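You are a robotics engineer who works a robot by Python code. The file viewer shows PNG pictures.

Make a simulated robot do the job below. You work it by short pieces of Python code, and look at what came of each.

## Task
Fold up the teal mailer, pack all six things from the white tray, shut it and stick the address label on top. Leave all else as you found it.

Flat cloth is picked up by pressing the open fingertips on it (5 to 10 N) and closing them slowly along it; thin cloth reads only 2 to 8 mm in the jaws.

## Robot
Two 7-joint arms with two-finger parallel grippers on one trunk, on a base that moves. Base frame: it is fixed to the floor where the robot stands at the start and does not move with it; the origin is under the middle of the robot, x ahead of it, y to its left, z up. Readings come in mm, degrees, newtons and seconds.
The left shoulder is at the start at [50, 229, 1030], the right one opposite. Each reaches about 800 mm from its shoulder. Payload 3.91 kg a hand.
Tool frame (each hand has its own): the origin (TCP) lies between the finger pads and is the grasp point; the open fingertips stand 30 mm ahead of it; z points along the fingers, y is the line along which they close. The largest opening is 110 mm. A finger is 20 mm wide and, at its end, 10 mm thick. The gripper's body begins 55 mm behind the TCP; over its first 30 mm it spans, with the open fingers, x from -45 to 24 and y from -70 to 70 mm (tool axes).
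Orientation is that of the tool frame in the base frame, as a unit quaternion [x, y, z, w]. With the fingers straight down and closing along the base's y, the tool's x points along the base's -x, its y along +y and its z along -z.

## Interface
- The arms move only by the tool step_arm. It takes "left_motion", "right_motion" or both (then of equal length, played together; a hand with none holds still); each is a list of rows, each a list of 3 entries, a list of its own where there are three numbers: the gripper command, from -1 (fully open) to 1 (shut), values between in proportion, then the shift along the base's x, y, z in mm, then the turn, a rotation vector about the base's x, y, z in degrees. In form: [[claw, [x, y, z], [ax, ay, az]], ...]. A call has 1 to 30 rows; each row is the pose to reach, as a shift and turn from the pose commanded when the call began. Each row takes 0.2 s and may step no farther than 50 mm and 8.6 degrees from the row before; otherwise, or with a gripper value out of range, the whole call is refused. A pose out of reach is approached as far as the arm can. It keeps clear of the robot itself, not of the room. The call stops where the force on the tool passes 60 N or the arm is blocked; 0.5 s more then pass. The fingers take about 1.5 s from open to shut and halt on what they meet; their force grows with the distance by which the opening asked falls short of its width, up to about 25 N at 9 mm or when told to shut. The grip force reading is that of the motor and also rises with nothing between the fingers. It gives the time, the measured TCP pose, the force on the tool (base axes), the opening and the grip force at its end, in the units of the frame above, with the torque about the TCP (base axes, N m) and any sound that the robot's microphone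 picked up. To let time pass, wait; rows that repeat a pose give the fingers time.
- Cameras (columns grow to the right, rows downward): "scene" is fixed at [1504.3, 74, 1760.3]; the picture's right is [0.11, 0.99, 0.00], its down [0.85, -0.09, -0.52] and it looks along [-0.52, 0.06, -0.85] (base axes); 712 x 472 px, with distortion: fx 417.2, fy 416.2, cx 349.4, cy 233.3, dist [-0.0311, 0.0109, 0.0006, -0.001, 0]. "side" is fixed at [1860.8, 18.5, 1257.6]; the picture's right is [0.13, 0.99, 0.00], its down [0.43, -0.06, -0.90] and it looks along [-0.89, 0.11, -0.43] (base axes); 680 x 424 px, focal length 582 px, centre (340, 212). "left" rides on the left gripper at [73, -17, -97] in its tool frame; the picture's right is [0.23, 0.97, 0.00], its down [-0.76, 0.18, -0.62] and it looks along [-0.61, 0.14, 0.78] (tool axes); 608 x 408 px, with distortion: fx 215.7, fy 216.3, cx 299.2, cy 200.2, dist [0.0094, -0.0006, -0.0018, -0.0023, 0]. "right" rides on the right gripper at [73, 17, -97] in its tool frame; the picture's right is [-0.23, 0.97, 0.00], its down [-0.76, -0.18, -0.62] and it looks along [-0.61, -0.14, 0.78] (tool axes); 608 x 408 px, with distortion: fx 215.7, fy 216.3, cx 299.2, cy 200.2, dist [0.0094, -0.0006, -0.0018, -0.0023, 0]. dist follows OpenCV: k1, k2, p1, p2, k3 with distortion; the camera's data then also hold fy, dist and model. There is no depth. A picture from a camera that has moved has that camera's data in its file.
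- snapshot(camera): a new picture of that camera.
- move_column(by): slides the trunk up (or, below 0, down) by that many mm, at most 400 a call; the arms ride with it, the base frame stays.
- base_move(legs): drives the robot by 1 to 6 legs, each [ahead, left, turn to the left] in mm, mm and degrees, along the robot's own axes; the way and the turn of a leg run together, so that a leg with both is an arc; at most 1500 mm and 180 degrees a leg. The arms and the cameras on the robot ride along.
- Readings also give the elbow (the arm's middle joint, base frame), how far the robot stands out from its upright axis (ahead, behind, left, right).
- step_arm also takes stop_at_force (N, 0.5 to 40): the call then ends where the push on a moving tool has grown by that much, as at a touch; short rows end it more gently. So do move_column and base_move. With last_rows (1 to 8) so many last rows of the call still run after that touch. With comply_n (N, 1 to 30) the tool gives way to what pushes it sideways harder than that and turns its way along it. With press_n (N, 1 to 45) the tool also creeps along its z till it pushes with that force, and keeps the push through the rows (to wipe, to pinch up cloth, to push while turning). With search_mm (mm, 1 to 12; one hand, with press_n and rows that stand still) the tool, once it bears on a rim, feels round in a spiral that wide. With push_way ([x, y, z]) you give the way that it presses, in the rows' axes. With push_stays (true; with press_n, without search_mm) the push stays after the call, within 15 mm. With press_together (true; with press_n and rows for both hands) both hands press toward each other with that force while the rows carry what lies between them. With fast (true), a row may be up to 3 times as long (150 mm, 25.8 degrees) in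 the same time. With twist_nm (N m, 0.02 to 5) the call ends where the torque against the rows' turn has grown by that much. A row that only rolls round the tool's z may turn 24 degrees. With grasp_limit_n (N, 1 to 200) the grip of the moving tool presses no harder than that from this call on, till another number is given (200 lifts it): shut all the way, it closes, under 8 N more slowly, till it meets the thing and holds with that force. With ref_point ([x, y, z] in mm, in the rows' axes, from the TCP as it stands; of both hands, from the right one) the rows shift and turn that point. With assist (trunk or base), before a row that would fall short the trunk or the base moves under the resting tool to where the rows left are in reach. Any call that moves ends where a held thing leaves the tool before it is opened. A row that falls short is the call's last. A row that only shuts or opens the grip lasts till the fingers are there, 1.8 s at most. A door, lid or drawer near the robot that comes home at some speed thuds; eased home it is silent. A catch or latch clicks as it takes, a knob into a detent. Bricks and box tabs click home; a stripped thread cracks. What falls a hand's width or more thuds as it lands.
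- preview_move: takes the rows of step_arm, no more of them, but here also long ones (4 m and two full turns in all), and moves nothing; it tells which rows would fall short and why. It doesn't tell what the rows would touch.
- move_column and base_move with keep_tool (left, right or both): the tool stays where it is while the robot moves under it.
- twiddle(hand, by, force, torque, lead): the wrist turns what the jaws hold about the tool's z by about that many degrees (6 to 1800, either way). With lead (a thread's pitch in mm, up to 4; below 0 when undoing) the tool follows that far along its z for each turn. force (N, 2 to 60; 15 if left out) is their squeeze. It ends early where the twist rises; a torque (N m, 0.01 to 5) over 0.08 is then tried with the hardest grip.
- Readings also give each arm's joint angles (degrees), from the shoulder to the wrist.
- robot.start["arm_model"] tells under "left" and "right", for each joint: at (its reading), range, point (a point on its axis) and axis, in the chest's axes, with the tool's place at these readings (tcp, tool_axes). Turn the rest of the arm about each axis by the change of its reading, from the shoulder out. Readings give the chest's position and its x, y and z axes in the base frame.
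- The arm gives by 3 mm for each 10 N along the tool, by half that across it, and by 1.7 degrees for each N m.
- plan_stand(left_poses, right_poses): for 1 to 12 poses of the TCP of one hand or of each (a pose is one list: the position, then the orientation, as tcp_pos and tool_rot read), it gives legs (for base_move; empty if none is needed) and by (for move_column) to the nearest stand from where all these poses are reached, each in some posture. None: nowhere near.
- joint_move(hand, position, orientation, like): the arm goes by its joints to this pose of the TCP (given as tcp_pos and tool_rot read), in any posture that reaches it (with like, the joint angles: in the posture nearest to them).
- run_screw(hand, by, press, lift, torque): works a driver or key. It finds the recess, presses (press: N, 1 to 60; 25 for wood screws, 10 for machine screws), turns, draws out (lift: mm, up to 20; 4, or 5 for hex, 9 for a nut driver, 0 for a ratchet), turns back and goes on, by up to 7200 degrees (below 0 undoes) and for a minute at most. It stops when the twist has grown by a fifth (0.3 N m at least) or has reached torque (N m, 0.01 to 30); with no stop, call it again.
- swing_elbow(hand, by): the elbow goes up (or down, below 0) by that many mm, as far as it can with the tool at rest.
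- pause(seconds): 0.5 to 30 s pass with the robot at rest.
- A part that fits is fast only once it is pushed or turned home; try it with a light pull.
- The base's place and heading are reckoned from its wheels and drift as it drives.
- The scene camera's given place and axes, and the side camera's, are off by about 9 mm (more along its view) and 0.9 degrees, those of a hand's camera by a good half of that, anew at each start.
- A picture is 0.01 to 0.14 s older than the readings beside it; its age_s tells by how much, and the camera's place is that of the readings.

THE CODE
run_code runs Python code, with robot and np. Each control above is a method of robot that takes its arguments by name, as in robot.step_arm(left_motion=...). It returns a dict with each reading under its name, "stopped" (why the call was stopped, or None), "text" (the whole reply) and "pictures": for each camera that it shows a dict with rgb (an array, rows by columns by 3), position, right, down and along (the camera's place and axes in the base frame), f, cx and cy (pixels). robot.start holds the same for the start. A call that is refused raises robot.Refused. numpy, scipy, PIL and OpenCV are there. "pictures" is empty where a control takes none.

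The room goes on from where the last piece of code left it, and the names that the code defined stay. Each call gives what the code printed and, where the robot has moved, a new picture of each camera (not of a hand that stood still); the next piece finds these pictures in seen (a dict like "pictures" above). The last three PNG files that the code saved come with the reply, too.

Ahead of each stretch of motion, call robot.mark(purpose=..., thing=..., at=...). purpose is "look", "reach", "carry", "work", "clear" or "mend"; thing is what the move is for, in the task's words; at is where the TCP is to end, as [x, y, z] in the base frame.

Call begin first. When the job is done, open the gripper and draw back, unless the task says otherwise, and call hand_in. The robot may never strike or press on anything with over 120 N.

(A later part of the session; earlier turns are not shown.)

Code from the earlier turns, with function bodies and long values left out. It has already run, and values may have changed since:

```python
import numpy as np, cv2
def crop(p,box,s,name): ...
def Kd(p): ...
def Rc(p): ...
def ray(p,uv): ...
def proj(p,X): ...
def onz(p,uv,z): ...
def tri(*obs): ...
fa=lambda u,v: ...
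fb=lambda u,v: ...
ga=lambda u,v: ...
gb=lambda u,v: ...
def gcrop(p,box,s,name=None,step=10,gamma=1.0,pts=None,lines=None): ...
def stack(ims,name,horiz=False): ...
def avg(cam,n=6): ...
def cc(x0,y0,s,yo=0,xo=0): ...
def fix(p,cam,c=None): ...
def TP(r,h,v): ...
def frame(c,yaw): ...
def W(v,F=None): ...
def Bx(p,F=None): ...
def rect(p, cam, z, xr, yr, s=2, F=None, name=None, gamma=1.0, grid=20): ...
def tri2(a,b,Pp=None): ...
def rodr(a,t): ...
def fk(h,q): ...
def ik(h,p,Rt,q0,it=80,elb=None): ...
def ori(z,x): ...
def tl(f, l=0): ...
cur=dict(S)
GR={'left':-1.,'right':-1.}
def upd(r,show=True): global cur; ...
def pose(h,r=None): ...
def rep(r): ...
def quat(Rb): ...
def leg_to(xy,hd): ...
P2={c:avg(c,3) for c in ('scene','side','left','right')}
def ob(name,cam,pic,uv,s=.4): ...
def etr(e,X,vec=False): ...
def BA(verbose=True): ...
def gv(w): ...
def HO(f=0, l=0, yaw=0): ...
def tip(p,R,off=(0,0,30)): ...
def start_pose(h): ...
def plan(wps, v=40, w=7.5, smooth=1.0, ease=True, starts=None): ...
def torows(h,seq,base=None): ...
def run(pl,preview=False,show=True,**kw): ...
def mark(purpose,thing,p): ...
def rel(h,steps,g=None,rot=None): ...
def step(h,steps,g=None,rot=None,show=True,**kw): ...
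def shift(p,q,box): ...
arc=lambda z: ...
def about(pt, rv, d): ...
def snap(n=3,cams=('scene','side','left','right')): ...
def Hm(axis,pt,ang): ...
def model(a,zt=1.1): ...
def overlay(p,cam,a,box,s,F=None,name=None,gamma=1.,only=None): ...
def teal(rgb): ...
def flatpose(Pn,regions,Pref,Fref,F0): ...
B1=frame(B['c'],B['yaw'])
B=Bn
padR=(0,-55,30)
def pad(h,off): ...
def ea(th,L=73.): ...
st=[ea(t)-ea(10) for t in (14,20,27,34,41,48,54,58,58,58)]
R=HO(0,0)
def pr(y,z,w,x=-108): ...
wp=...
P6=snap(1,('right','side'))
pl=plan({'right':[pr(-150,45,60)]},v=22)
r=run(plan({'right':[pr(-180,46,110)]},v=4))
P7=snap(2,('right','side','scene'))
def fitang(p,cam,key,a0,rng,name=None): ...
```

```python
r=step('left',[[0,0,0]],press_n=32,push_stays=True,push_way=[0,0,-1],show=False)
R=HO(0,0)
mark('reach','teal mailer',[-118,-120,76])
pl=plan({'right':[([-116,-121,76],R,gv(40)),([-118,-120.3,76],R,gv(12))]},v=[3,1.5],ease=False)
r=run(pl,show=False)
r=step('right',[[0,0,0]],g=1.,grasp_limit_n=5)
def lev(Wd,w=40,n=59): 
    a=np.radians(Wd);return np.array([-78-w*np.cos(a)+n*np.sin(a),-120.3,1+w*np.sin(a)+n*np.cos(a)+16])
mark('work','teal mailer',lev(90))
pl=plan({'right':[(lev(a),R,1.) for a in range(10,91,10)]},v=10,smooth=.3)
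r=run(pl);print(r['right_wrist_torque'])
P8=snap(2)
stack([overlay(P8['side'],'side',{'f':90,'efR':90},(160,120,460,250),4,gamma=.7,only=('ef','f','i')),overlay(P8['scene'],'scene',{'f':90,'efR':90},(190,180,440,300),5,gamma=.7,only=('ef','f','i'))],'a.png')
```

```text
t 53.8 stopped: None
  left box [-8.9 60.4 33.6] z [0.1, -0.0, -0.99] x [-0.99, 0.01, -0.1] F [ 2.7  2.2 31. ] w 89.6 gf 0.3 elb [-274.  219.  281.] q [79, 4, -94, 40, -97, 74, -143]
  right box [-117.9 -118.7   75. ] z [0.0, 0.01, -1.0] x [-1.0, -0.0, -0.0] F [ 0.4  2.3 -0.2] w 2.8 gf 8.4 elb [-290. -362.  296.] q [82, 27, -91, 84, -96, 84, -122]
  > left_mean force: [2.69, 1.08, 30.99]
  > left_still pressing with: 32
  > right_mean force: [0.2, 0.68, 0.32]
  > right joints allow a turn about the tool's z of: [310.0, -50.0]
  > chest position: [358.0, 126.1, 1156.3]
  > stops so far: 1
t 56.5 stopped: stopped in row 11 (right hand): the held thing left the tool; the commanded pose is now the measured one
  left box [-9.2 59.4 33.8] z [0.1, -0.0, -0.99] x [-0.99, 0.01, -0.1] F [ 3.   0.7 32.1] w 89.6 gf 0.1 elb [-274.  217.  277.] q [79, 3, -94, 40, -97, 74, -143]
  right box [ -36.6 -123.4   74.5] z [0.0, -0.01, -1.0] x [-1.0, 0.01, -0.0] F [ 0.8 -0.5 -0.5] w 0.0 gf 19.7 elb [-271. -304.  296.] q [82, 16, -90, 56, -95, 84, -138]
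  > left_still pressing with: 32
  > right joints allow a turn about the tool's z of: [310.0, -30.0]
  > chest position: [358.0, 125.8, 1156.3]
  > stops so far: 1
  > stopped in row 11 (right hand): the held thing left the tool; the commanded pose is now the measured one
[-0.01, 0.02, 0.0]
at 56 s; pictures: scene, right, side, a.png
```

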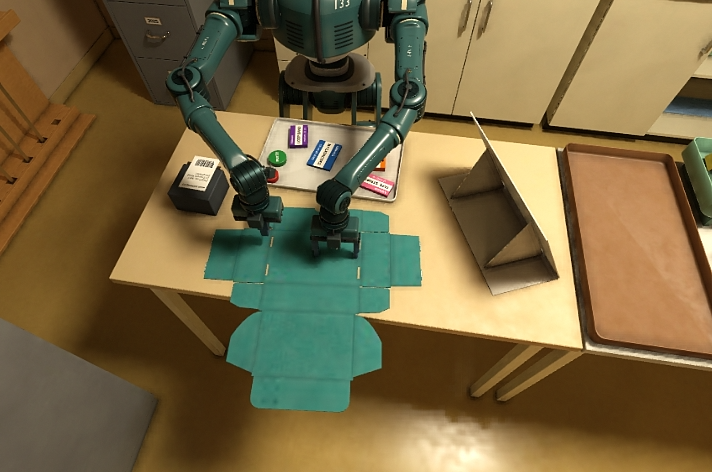

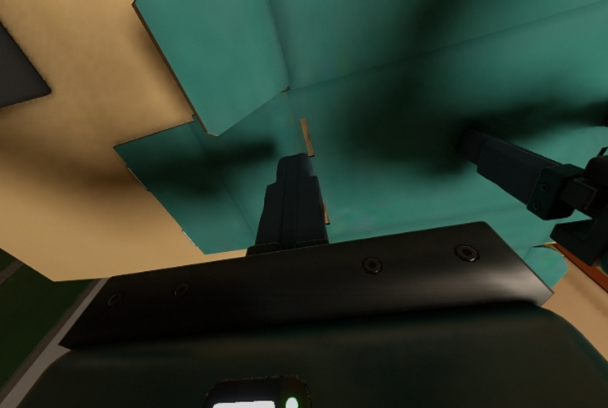

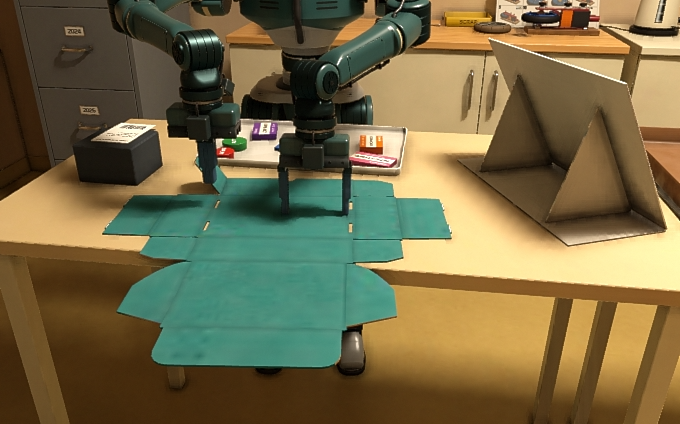

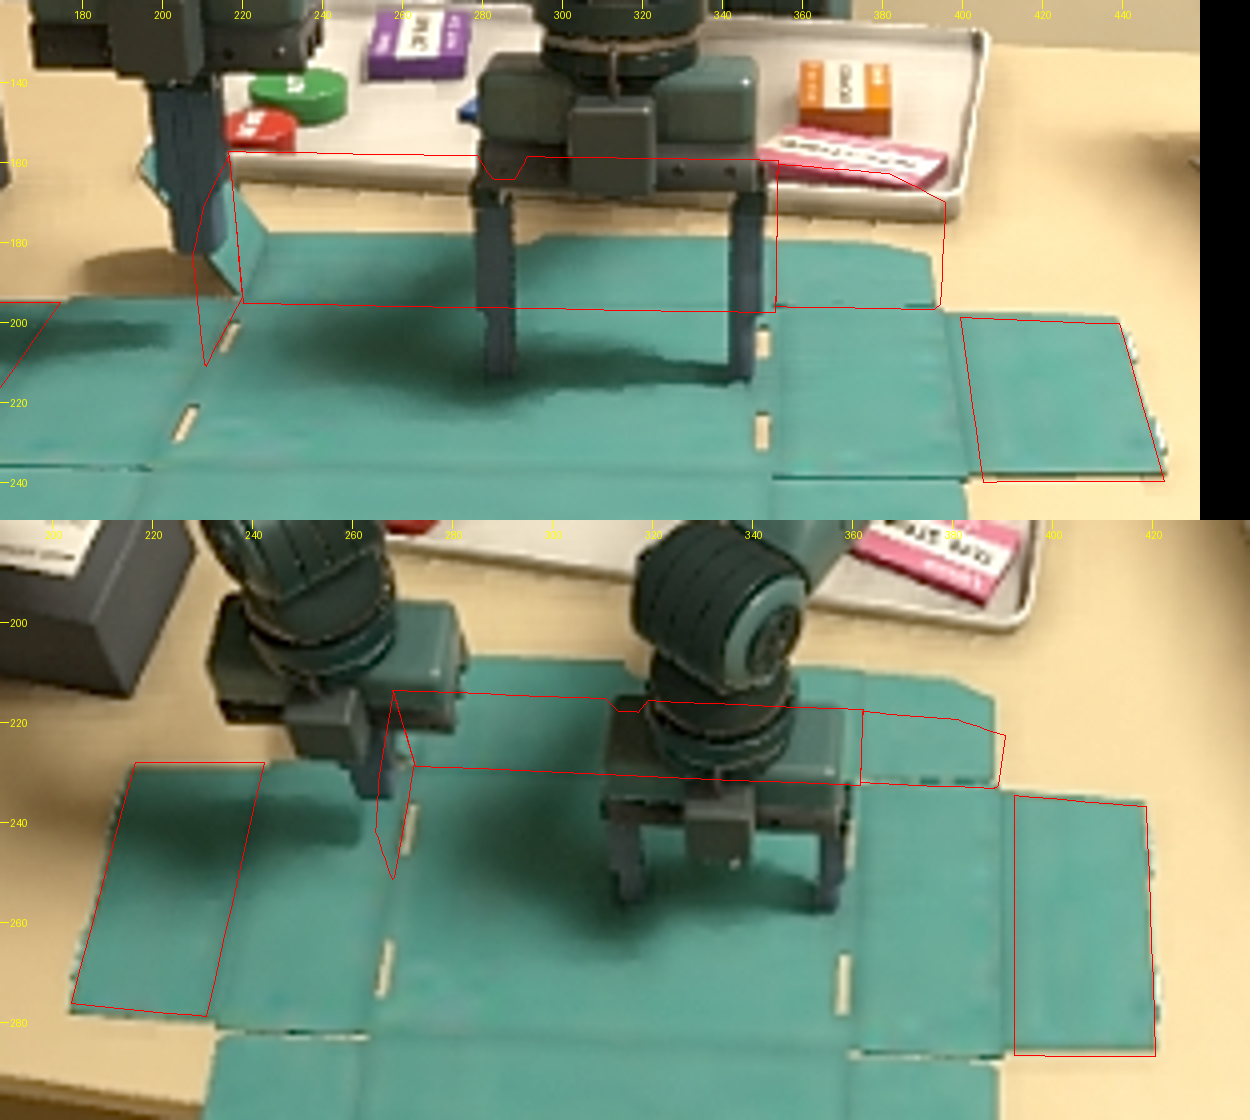

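```python
Bn=flatpose(P8,[(-70,160,-300,-200),(-70,160,180,300),(170,390,-200,200)],P2,B1,B);B=Bn
def earM(Wd,e,s=-1): return Hm([0,1,0],[-78,0,1.1],Wd)@Hm([s,0,0],[0,120*s,1.1],e)
G0=np.eye(4);G0[:3,:3]=HO(45);G0[:3,3]=[-128,-120,55]
Grel=np.linalg.inv(earM(0,90))@G0
def eg(Wd,e,g=1.):
    M=earM(Wd,e)@Grel;return (M[:3,3],M[:3,:3],g)
path=[(10,90),(20,89),(30,86),(45,76),(60,60),(72,42),(82,22),(90,0),(97,-25),(102,-50),(104,-70)]
def chk(h,poses):
    q=np.array(cur[h+'_joint angles']);ch=np.array(cur['chest position']);Rch=np.array(cur['chest axes']).T
    for p,R,*_ in poses:
        q,e,pts=ik(h,Rch.T@(W(p)-ch),Rch.T@B['R']@R,q)
        print(np.round(p),np.round(R[:,2],2).tolist(),'q',q.round(),'err',round(e,1),'elb',Bx(ch+Rch@pts[3]).round(),'wr',Bx(ch+Rch@pts[5]).round(),'cam',(p+R@[73,-17 if h=='left' else 17,-97]).round())
chk('right',[eg(0,90)]+[eg(*a) for a in path])
stack([overlay(P8['right'],'right',{'f':3,'efR':59},(60,0,608,300),2.4)],'a.png')
```

```text
ecc 0.999 shift [ 1.4 -0.5  0. ] yaw 0.72
[-128. -120.   55.] [0.71, 0.0, -0.71] q [  77.   36. -104.  113. -155.   73.  -85.] err 0.0 elb [-326. -401.  274.] wr [-262. -120.  189.] cam [-248. -103.   72.]
[-118. -120.   63.] [0.57, 0.0, -0.82] q [  81.   35. -101.  108. -138.   71.  -94.] err 0.0 elb [-319. -397.  291.] wr [-227. -120.  219.] cam [-233. -103.  100.]
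[-107. -121.   69.] [0.42, 0.01, -0.91] q [  83.   33.  -99.  101. -122.   70. -104.] err 0.2 elb [-313. -389.  303.] wr [-187. -123.  241.] cam [-214. -104.  126.]
[ -94. -124.   73.] [0.26, 0.05, -0.96] q [  84.   31.  -97.   91. -107.   71. -114.] err 0.2 elb [-307. -380.  307.] wr [-144. -133.  256.] cam [-189. -108.  148.]
[ -76. -133.   73.] [0.01, 0.17, -0.99] q [  82.   28.  -92.   74.  -89.   75. -125.] err 0.0 elb [-301. -365.  299.] wr [ -79. -165.  261.] cam [-147. -121.  173.]
[ -63. -147.   68.] [-0.18, 0.35, -0.92] q [  79.   25.  -87.   55.  -74.   82. -129.] err 0.0 elb [-296. -347.  282.] wr [ -29. -214.  242.] cam [-103. -141.  183.]
[ -59. -160.   60.] [-0.23, 0.53, -0.82] q [  75.   24.  -83.   45.  -65.   85. -121.] err 0.0 elb [-299. -345.  265.] wr [ -15. -260.  215.] cam [ -73. -161.  182.]
[ -65. -170.   53.] [-0.16, 0.66, -0.74] q [  71.   31.  -80.   51.  -59.   79. -104.] err 0.0 elb [-317. -376.  251.] wr [ -34. -294.  193.] cam [ -60. -179.  176.]
[ -78. -174.   51.] [-0.0, 0.71, -0.71] q [ 68.  41. -81.  67. -58.  64. -79.] err 0.0 elb [-349. -422.  247.] wr [ -78. -308.  185.] cam [ -61. -191.  171.]
[ -95. -169.   54.] [0.21, 0.64, -0.74] q [ 71.  49. -88.  86. -70.  44. -41.] err 0.0 elb [-374. -457.  266.] wr [-134. -291.  194.] cam [ -72. -191.  172.]
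[-108. -155.   59.] [0.38, 0.45, -0.8] q [  81.   50. -101.  101. -103.   37.   18.] err 0.0 elb [-368. -459.  299.] wr [-181. -241.  211.] cam [ -85. -179.  177.]
[-115. -138.   62.] [0.47, 0.24, -0.85] q [  81.   44. -100.  107. -125.   52.   57.] err 0.0 elb [-348. -438.  298.] wr [-205. -184.  223.] cam [ -96. -160.  181.]
at 56 s; pictures: a.png
```

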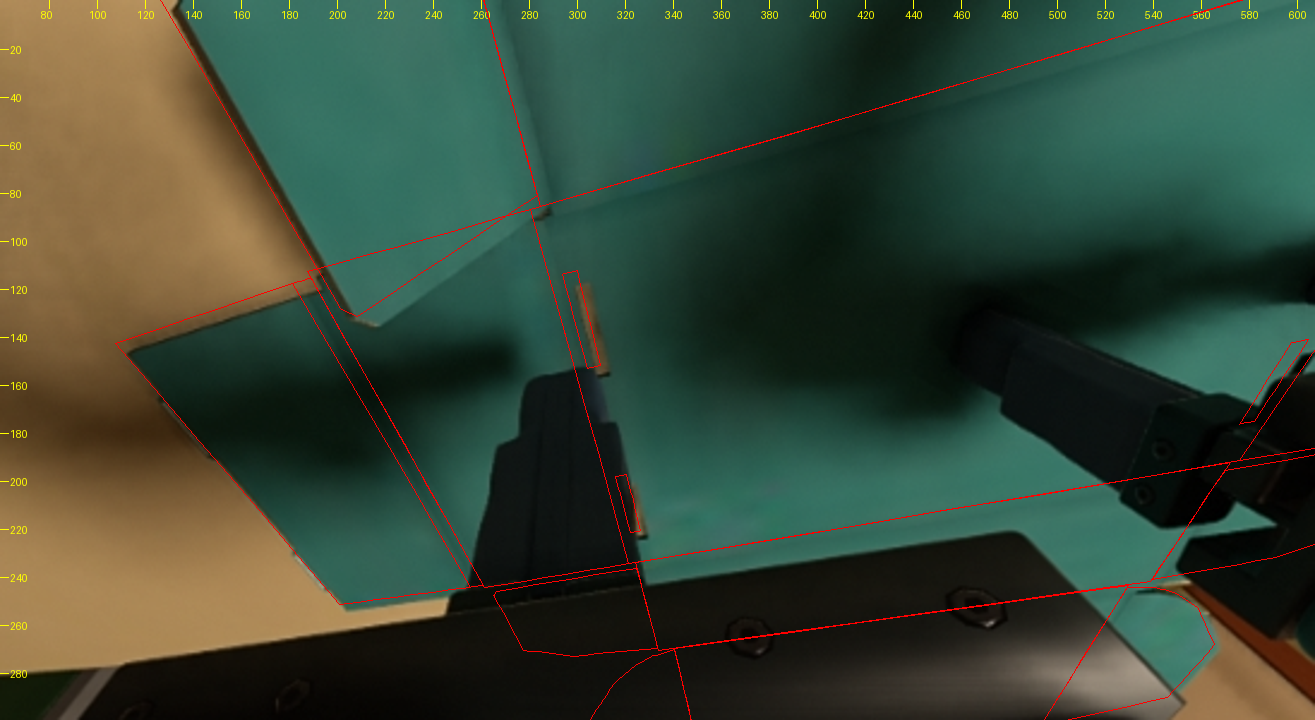

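```python
R45=HO(45)
mark('mend','teal mailer',G0[:3,3])
pl=plan({'right':[([-75,-128,118],HO(12),gv(45)),([-160,-132,100],R45,gv(85)),([-128,-127,55],R45,gv(80)),([-128,-120,55],R45,gv(14))]},v=[30,30,22,1.5])
r=run(pl,grasp_limit_n=200,show=False)
r=step('right',[[0,0,0]],g=1.)
```

```text
t 60.3 stopped: None
  left box [-9.9 60.1 33.8] z [0.1, -0.0, -0.99] x [-0.99, 0.02, -0.1] F [ 3.4  0.3 31.5] w 89.6 gf 0.1 elb [-273.  221.  277.] q [79, 3, -94, 40, -97, 74, -143]
  right box [-126.8 -118.8   53.7] z [0.7, 0.01, -0.71] x [-0.71, 0.01, -0.7] F [1.1 2.8 0.5] w 2.1 gf 24.5 elb [-322. -402.  269.] q [76, 36, -103, 113, -156, 73, -86]
  > left_mean force: [3.33, -0.07, 31.44]
  > left_still pressing with: 32
  > right_mean force: [0.7, 1.51, 0.08]
  > right joints allow a turn about the tool's z of: [280.0, -120.0]
  > chest position: [358.2, 126.0, 1156.3]
  > stops so far: 1
at 60 s; pictures: scene, right, side
```

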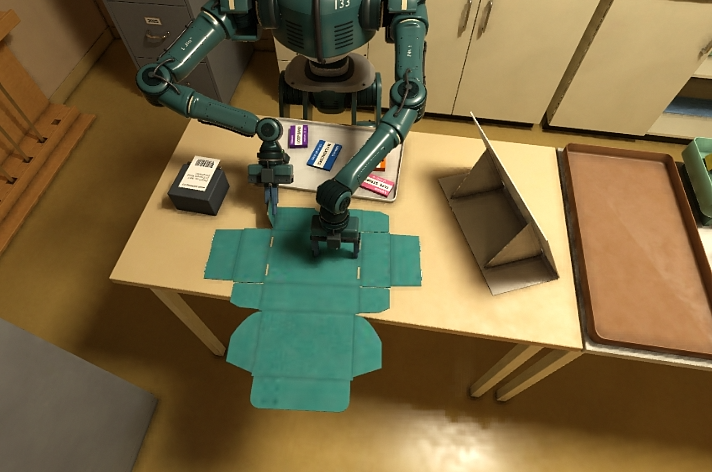

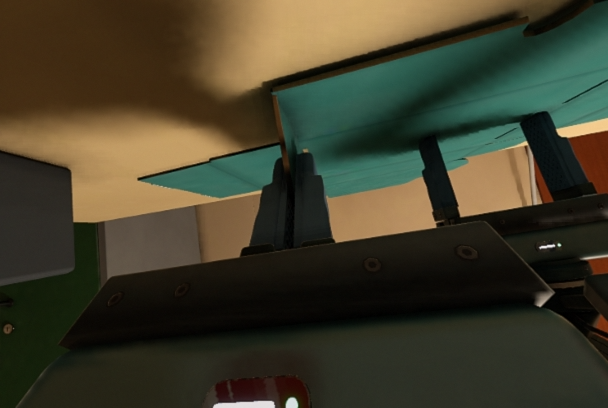

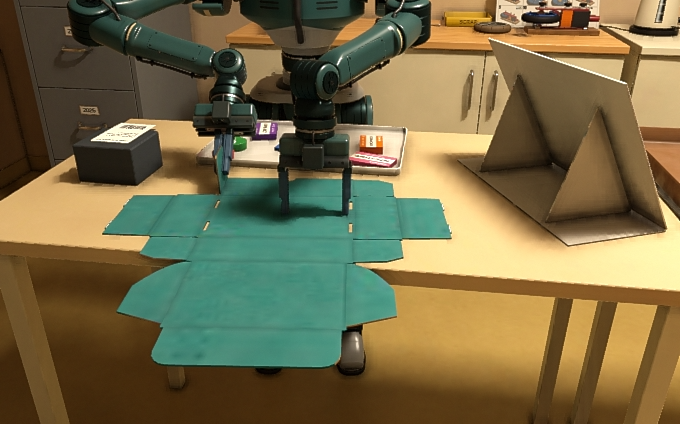

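```python
def earM(Wd,e,s=-1): return Hm([0,1,0],[-77,0,1.5],Wd)@Hm([s,0,0],[0,119*s,1.5],e)
p,R=start_pose('right');G0=np.eye(4);G0[:3,:3]=R;G0[:3,3]=p
Grel=np.linalg.inv(earM(3,90))@G0
def mom(h,pt,r=None):
    r=r or cur;F=np.array(r.get(h+'_mean force',r[h+'_force']))@B['R'];Tq=np.array(r[h+'_wrist_torque'])@B['R'];p,_=start_pose(h)
    return np.round(Tq+np.cross((p-np.array(pt))/1000,F),3).tolist()
mark('work','teal mailer',eg(60,60)[0])
pl=plan({'right':[eg(*a) for a in path[:5]]},v=12,w=6,smooth=0)
pl['right']+= [pl['right'][-1]]*2
r=run(pl);print(mom('right',[-77,-119,1.5],r),r['right_wrist_torque'])
P9=snap(1,('side','scene'))
stack([overlay(P9['side'],'side',{'f':60,'efR':60},(160,120,460,250),4,gamma=.7,only=('ef','f','i'))],'a.png')
```

```text
t 63.4 stopped: None
  left box [-10.   60.   33.8] z [0.1, -0.0, -0.99] x [-0.99, 0.02, -0.1] F [ 3.2  1.3 31.4] w 89.6 gf 0.0 elb [-273.  221.  277.] q [79, 3, -94, 40, -97, 74, -143]
  right box [ -68.  -144.6   69.4] z [-0.13, 0.34, -0.93] x [-0.89, 0.37, 0.26] F [-1.7  3.7  1.1] w 2.1 gf 25.1 elb [-300. -359.  276.] q [77, 27, -84, 61, -79, 80, -124]
  > left_mean force: [3.37, 0.19, 30.52]
  > left_still pressing with: 32
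  > right_mean force: [-2.34, 3.86, 0.48]
  > right joints allow a turn about the tool's z of: [300.0, -40.0]
  > chest position: [357.4, 126.2, 1158.2]
  > stops so far: 1
[-0.268, -0.335, -0.223] [-0.04, -0.13, -0.18]
at 63 s; pictures: scene, right, side, a.png
```

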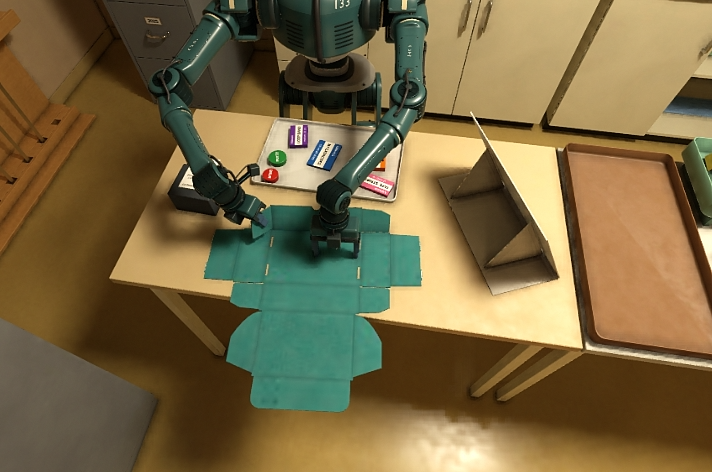

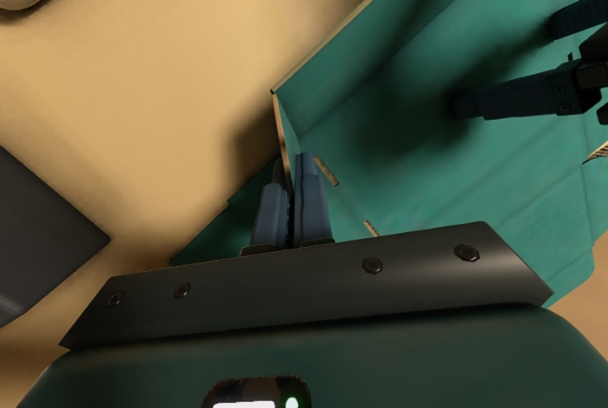

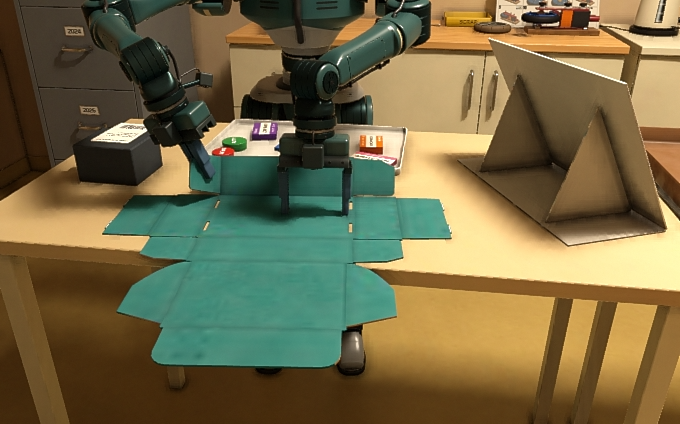

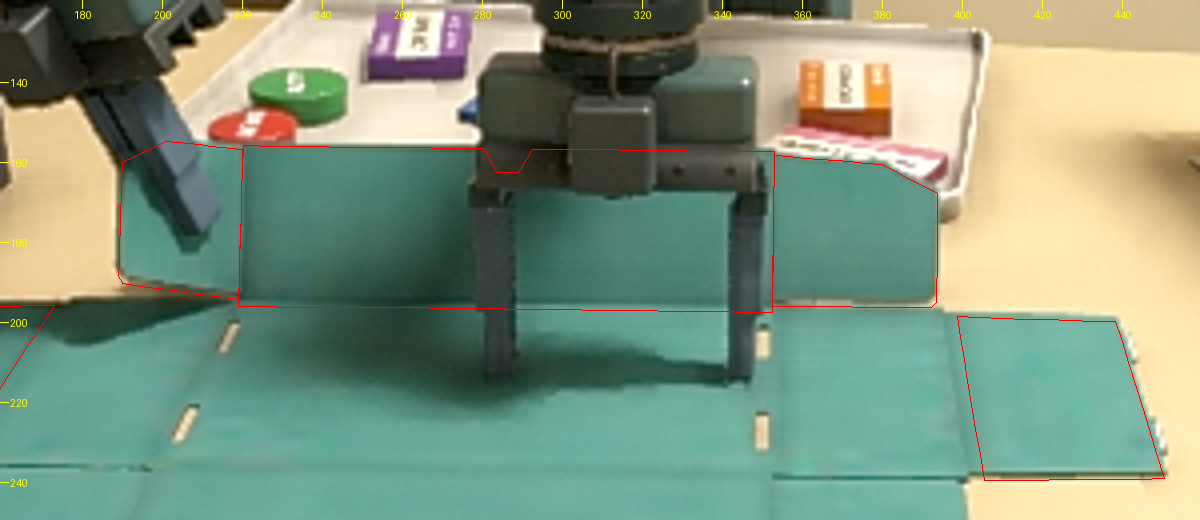

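```python
def off(seq,d):
    n=len(seq);return [(p+np.array(d)*min(1,(i+1)/3),R,g) for i,(p,R,g) in enumerate(seq)]
mark('work','teal mailer',eg(104,-70)[0])
pl=plan({'right':[eg(*a) for a in path[5:]]},v=14,w=7.5,smooth=0)
pl['right']=off(pl['right'],[0,1.5,0]);print(len(pl['right']))
r=run(pl,preview=True)
r=run(pl);print(mom('right',[-77,-119,1.5],r),r['right_wrist_torque'])
P9=snap(1,('side','scene'))
stack([overlay(P9['side'],'side',{'f':104,'efR':-70},(160,120,460,250),4,gamma=.7,only=('ef','f','i')),overlay(P9['scene'],'scene',{'f':104,'efR':-70},(190,180,440,300),5,gamma=.7,only=('ef','f','i'))],'a.png')
```

```text
21
21 every row is in reach
t 68.1 stopped: None
  left box [-10.   60.   33.8] z [0.1, -0.0, -0.99] x [-0.99, 0.02, -0.1] F [ 2.9  1.8 33.8] w 89.6 gf 0.0 elb [-275.  222.  281.] q [79, 3, -94, 40, -97, 74, -143]
  right box [-110.4 -135.5   64.6] z [0.44, 0.23, -0.87] x [0.84, 0.25, 0.49] F [-5.   1.   3.8] w 2.1 gf 25.5 elb [-345. -431.  283.] q [77, 43, -94, 104, -122, 57, 52]
  > left_still pressing with: 32
  > right joints allow a turn about the tool's z of: [170.0, -250.0]
  > chest position: [357.0, 126.1, 1158.3]
  > stops so far: 1
[-0.271, -0.15, 0.095] [-0.14, 0.06, 0.21]
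at 68 s; pictures: scene, right, side, a.png
```

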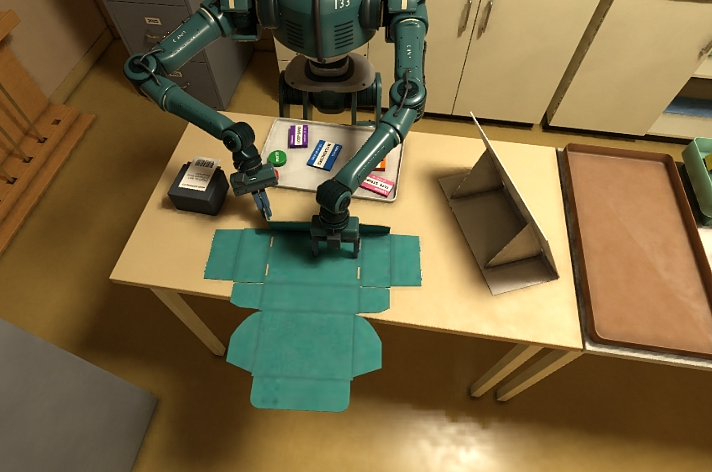

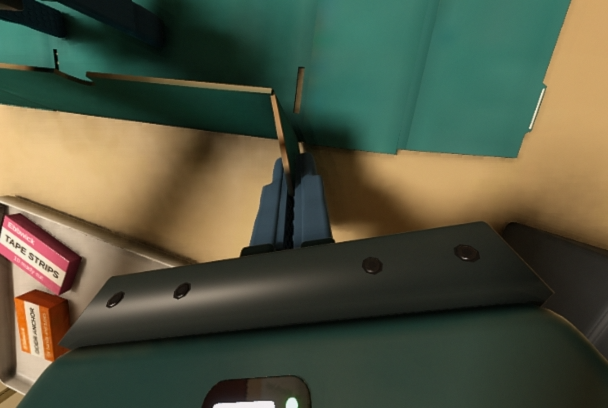

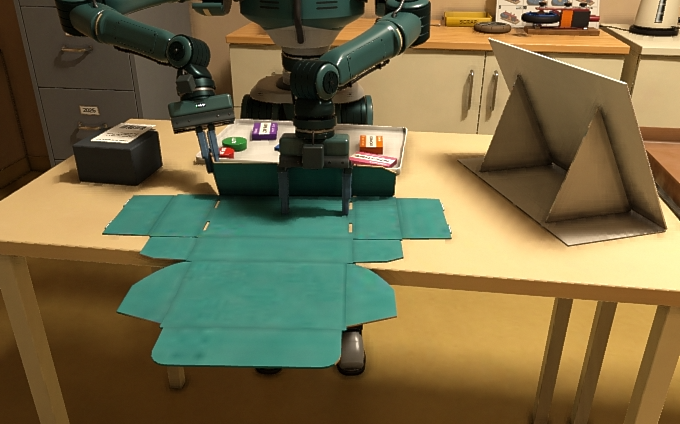

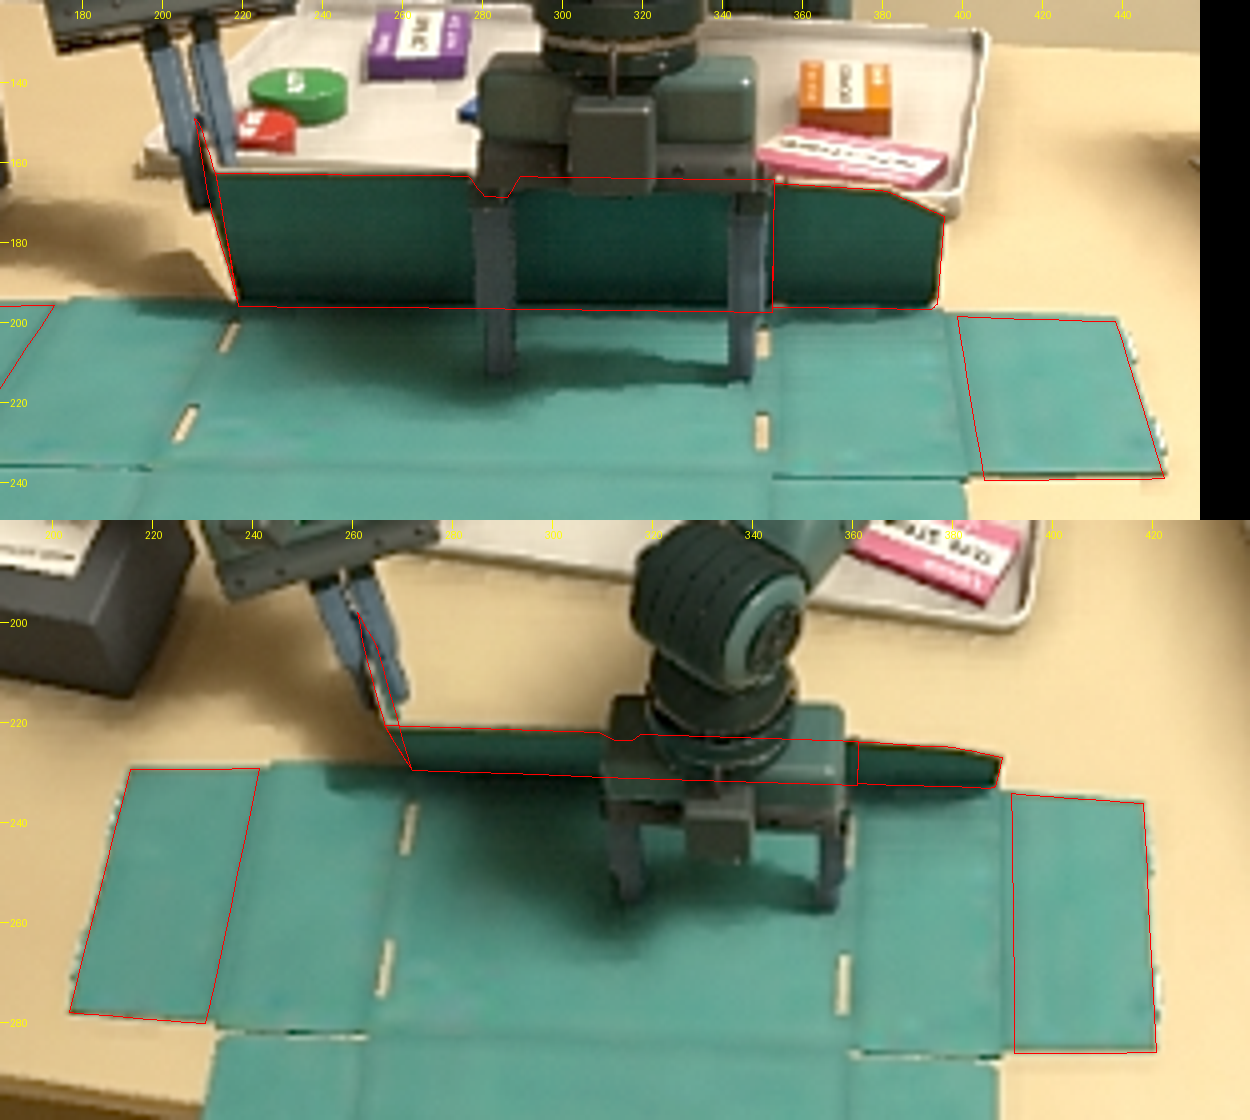

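```python
p,R=start_pose('right')
RF=HO(30,0,180)
mark('clear','teal mailer',[-185,-70,85])
pl=plan({'right':[(p+[-2,0,1],R,gv(20)),(p+[-38,-14,42],R,gv(45)),([-178,-120,115],RF,gv(70)),([-185,-60,75],RF,gv(80))]},v=[2,18,25,30])
r=run(pl)
P9=snap(2)
def ov2(Pn,a,only=None,name='a.png',extra=None):
    stack([overlay(Pn['side'],'side',a,(90,100,470,260),3.6,gamma=.7,only=only),overlay(Pn['scene'],'scene',a,(180,170,450,320),5,gamma=.7,only=only)],name)
ov2(P9,{'f':52,'efR':0},('ef','f','i'))
```

```text
t 72.1 stopped: None
  left box [-10.   60.   33.7] z [0.1, -0.0, -0.99] x [-0.99, 0.02, -0.1] F [ 2.8  1.5 34. ] w 89.6 gf 0.1 elb [-275.  222.  281.] q [79, 3, -94, 40, -97, 74, -143]
  right box [-184.9  -58.9   73.6] z [0.5, -0.01, -0.87] x [0.87, -0.01, 0.5] F [0.1 0.1 0.5] w 79.6 gf 0.1 elb [-299. -353.  268.] q [76, 26, -95, 114, -136, 86, 92]
  > left_still pressing with: 32
  > right joints allow a turn about the tool's z of: [110.0, -300.0]
  > chest position: [357.5, 126.0, 1158.2]
  > stops so far: 1
at 72 s; pictures: scene, right, side, a.png
```

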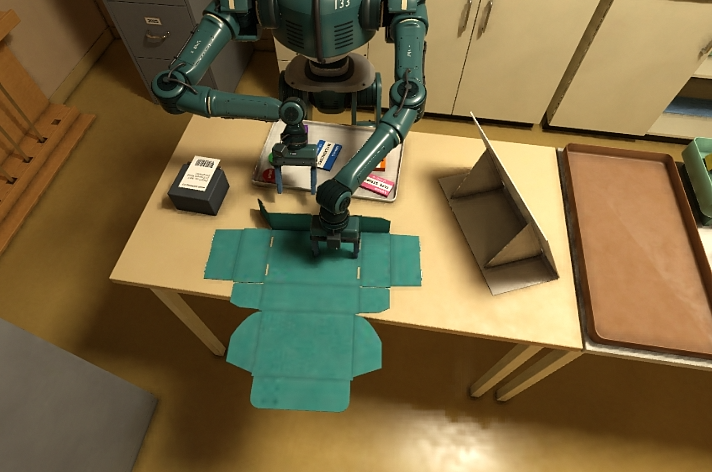

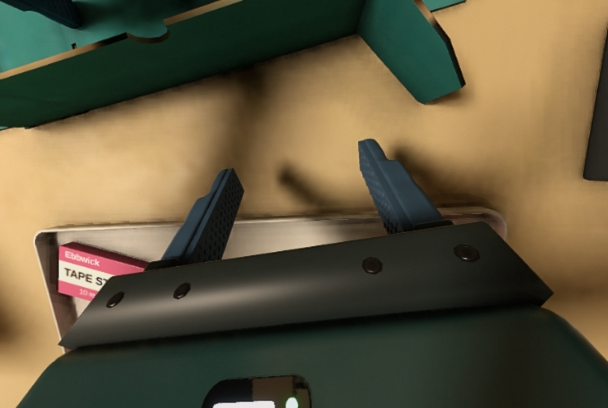

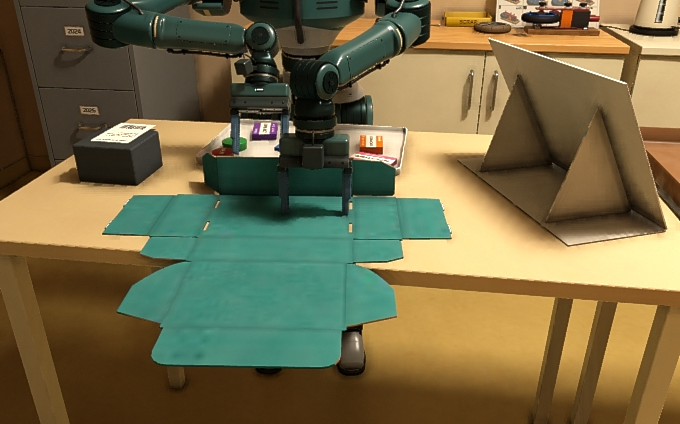

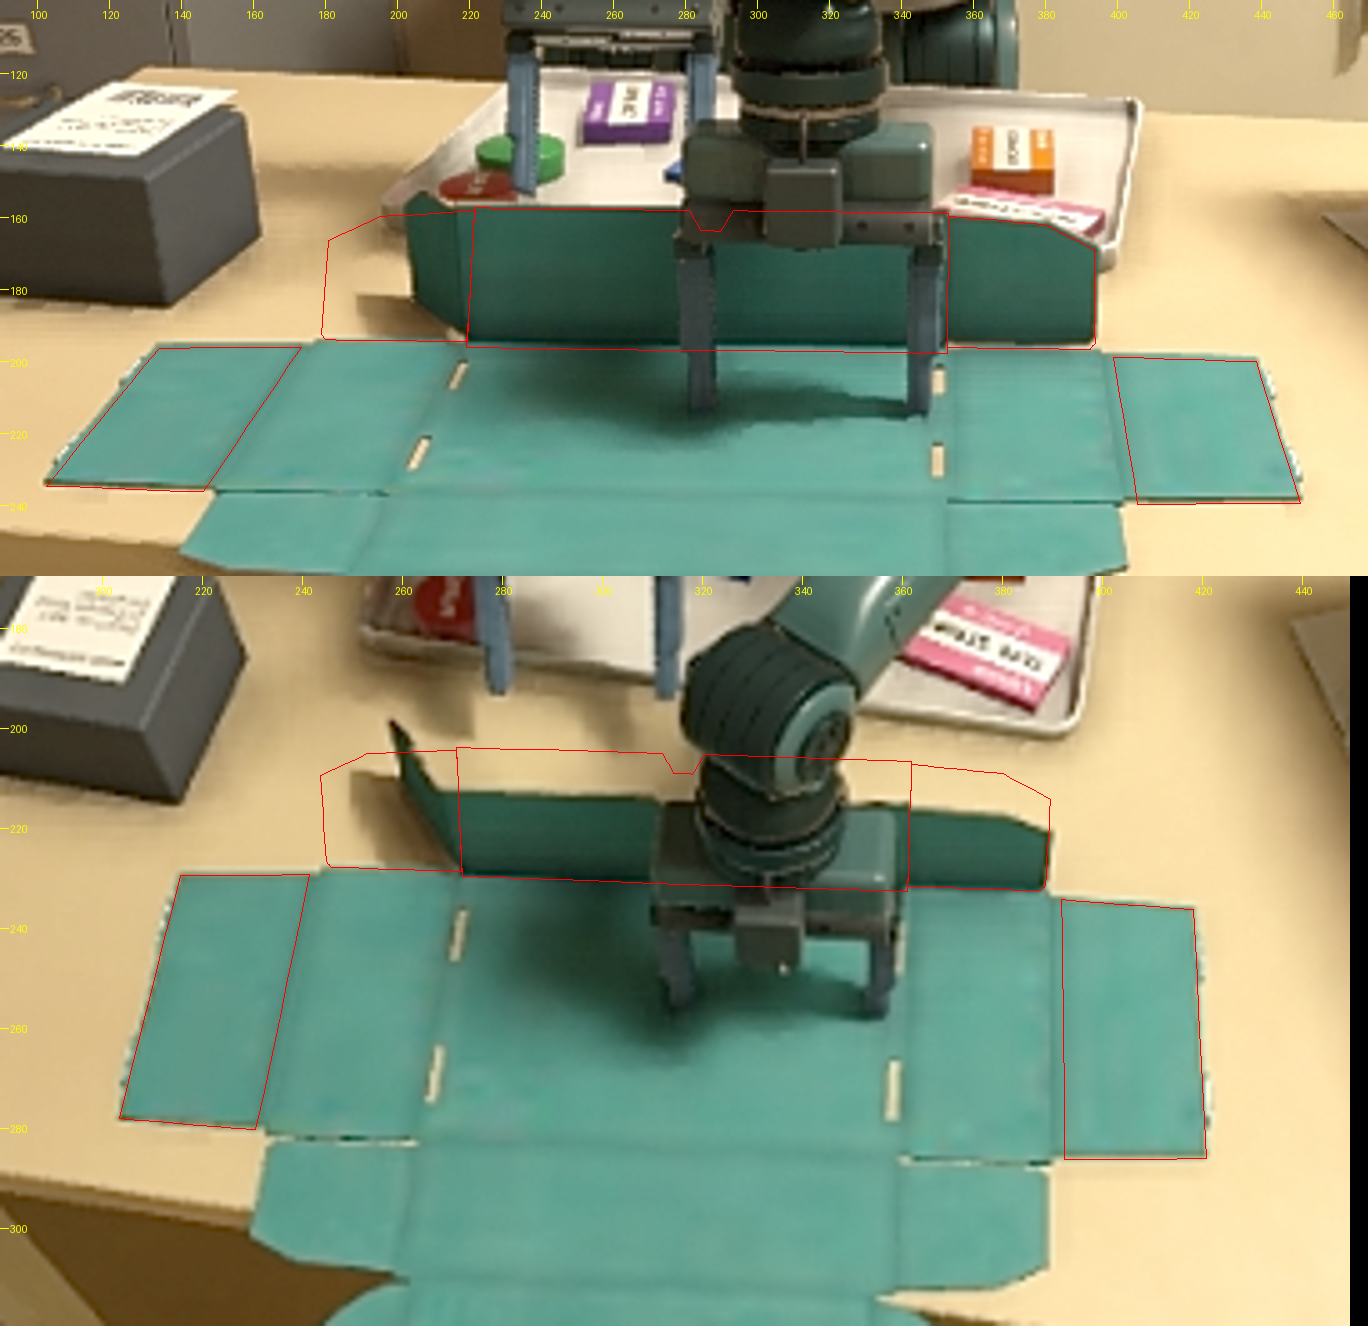

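```python
def fw(Wd,r,Y=-62,R=RF,w=70):
    a=np.radians(Wd);u=np.array([-np.cos(a),0,np.sin(a)]);n=np.array([np.sin(a),0,np.cos(a)])
    c=np.array([-77,Y,1.5])+r*u-1.3*n           # contact on the outer face
    xh=R[:,0];s=1 if xh@n>0 else -1            # which tip edge leads
    if s<0: c=c-20*abs(xh@u)*u
    return (tip(c,R,(10*s,0,30)),R,gv(w))
mark('work','teal mailer',fw(133,56)[0])
pl=plan({'right':[fw(68,54),fw(85,54),fw(100,54),fw(115,55),fw(125,55),fw(133,56)]},v=[25,14,14,14,12,10],smooth=.3)
r=run(pl);print(mom('right',[-77,0,1.5],r))
P9=snap(1,('side','scene'));ov2(P9,{'f':133,'efR':-30},('ef','f','i'))
```

```text
t 74.2 stopped: None
  left box [-10.   60.   33.7] z [0.1, -0.0, -0.99] x [-0.99, 0.02, -0.1] F [ 2.4  1.7 31.9] w 89.6 gf 0.1 elb [-275.  222.  276.] q [79, 3, -94, 40, -97, 74, -143]
  right box [-63.7 -61.7  66.7] z [0.5, 0.0, -0.87] x [0.87, 0.0, 0.5] F [-4.2 -0.4  0.6] w 70.9 gf 0.0 elb [-288. -328.  276.] q [78, 21, -93, 87, -130, 72, 74]
  > left_still pressing with: 32
  > right joints allow a turn about the tool's z of: [130.0, -260.0]
  > chest position: [358.2, 126.5, 1158.5]
  > stops so far: 1
[-0.019, -0.212, -0.324]
at 74 s; pictures: scene, right, side, a.png
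```

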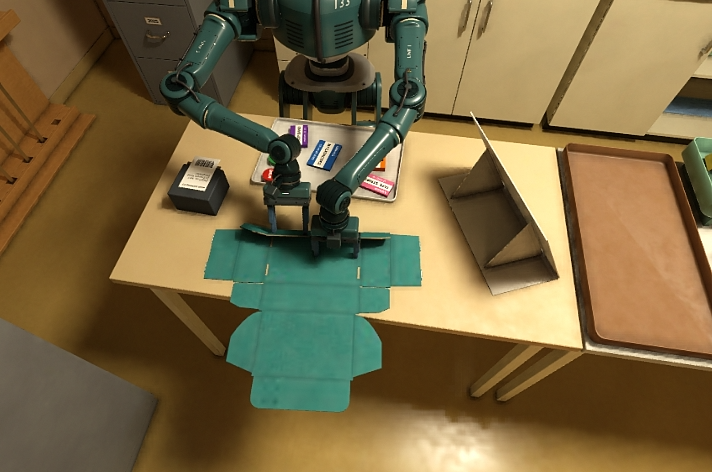

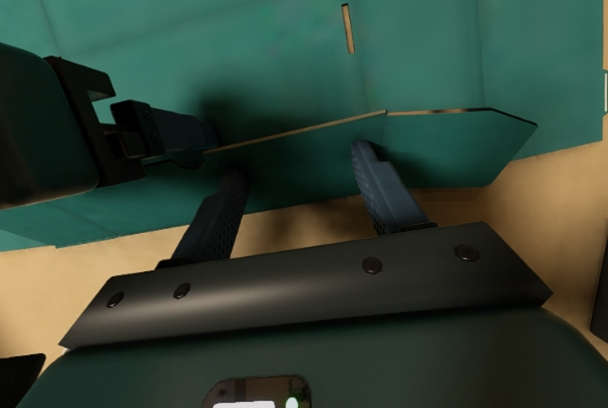

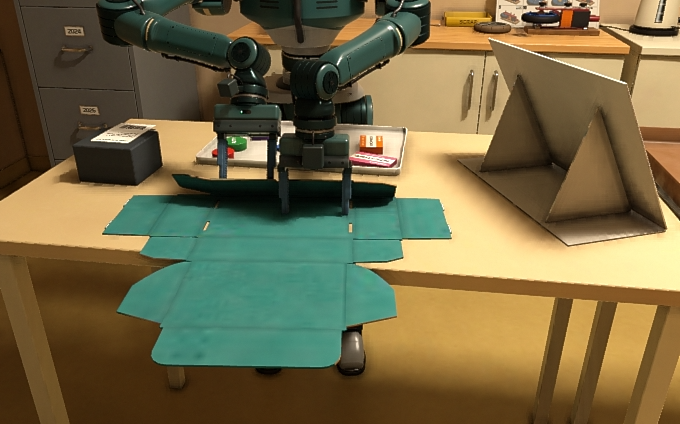

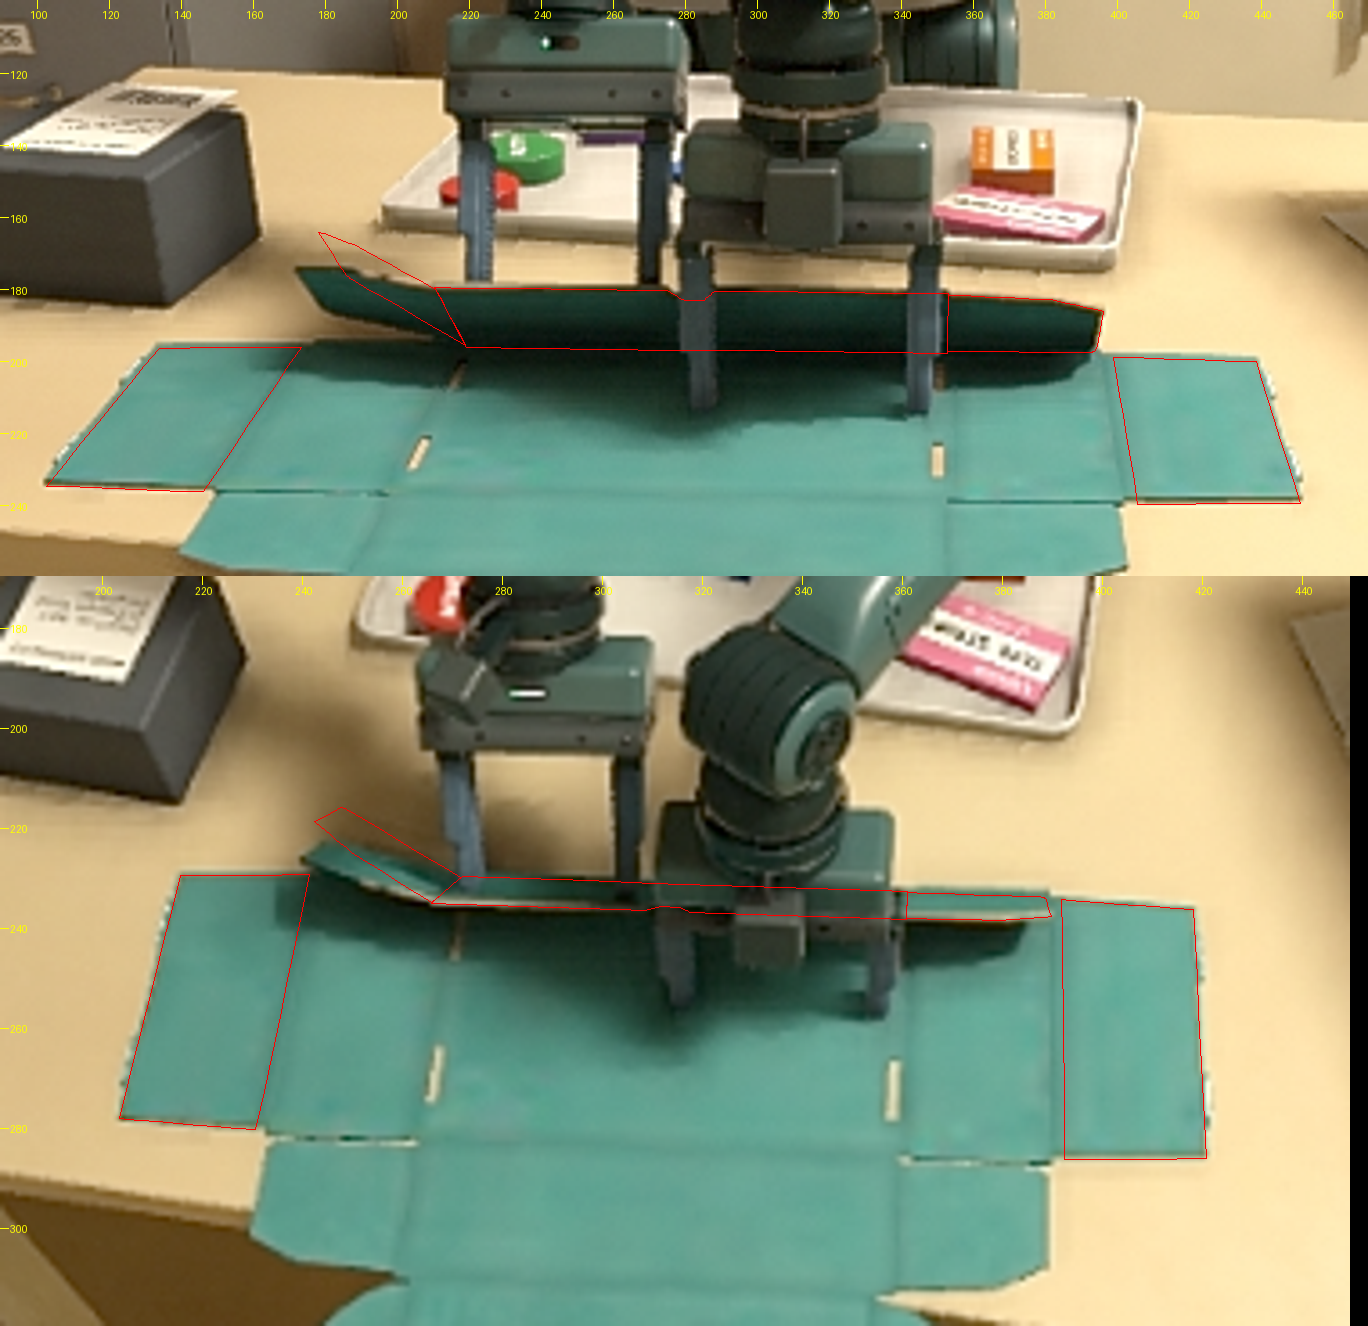

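```python
RL2=HO(13);pL,RLn=start_pose('left');g=GR['left']
Ls=[(pL+[3,0,12],RLn,g),(pL+[14,0,16],HO(9),g),(tip([20,60,16],RL2),RL2,g),(tip([25,60,16],RL2),RL2,g),(tip([25,60,16],RL2),RL2,g),(tip([25,60,16],RL2),RL2,g)]
Rs=[fw(138,56),fw(146,58),fw(154,61),fw(161,63),fw(166,64),fw(168,64)]
for s in Rs: print(s[0])
mark('work','teal mailer',Rs[-1][0])
r=run({'left':Ls,'right':Rs});print(mom('right',[-77,0,1.5],r))
P9=snap(2,('side','scene'))
Bn=flatpose(P9,[(20,160,-300,-200),(20,160,200,300),(170,390,-200,200)],P2,B1,B);B=Bn
ov2(P9,{'f':168,'efR':-14},('ef','f','i'))
```

```text
[-59.9 -62.   60.9]
[-53.3 -62.   56. ]
[-47.  -62.   51.6]
[-42.8 -62.   47.8]
[-40.2 -62.   44.6]
[-39.6 -62.   43.1]
t 75.8 stopped: None
  left box [13.2 58.  32.8] z [0.2, -0.0, -0.98] x [-0.98, 0.02, -0.2] F [-4.1 -0.4 13.7] w 89.6 gf 0.0 elb [-273.  211.  278.] q [79, 2, -94, 36, -100, 69, -144]
  right box [-38.1 -61.2  54. ] z [0.52, -0.0, -0.85] x [0.85, 0.01, 0.52] F [-6.3 -1.5 20.9] w 70.5 gf 0.0 elb [-289. -313.  266.] q [76, 19, -93, 80, -132, 68, 71]
  > left joints allow a turn about the tool's z of: [30.0, -320.0]
  > right joints allow a turn about the tool's z of: [130.0, -260.0]
  > chest position: [356.2, 127.2, 1158.0]
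  > stops so far: 1
[-1.504, -1.358, -0.479]
ecc 0.999 shift [16.1 -0.3  0. ] yaw -0.41
at 76 s; pictures: scene, right, left, side, a.png
```

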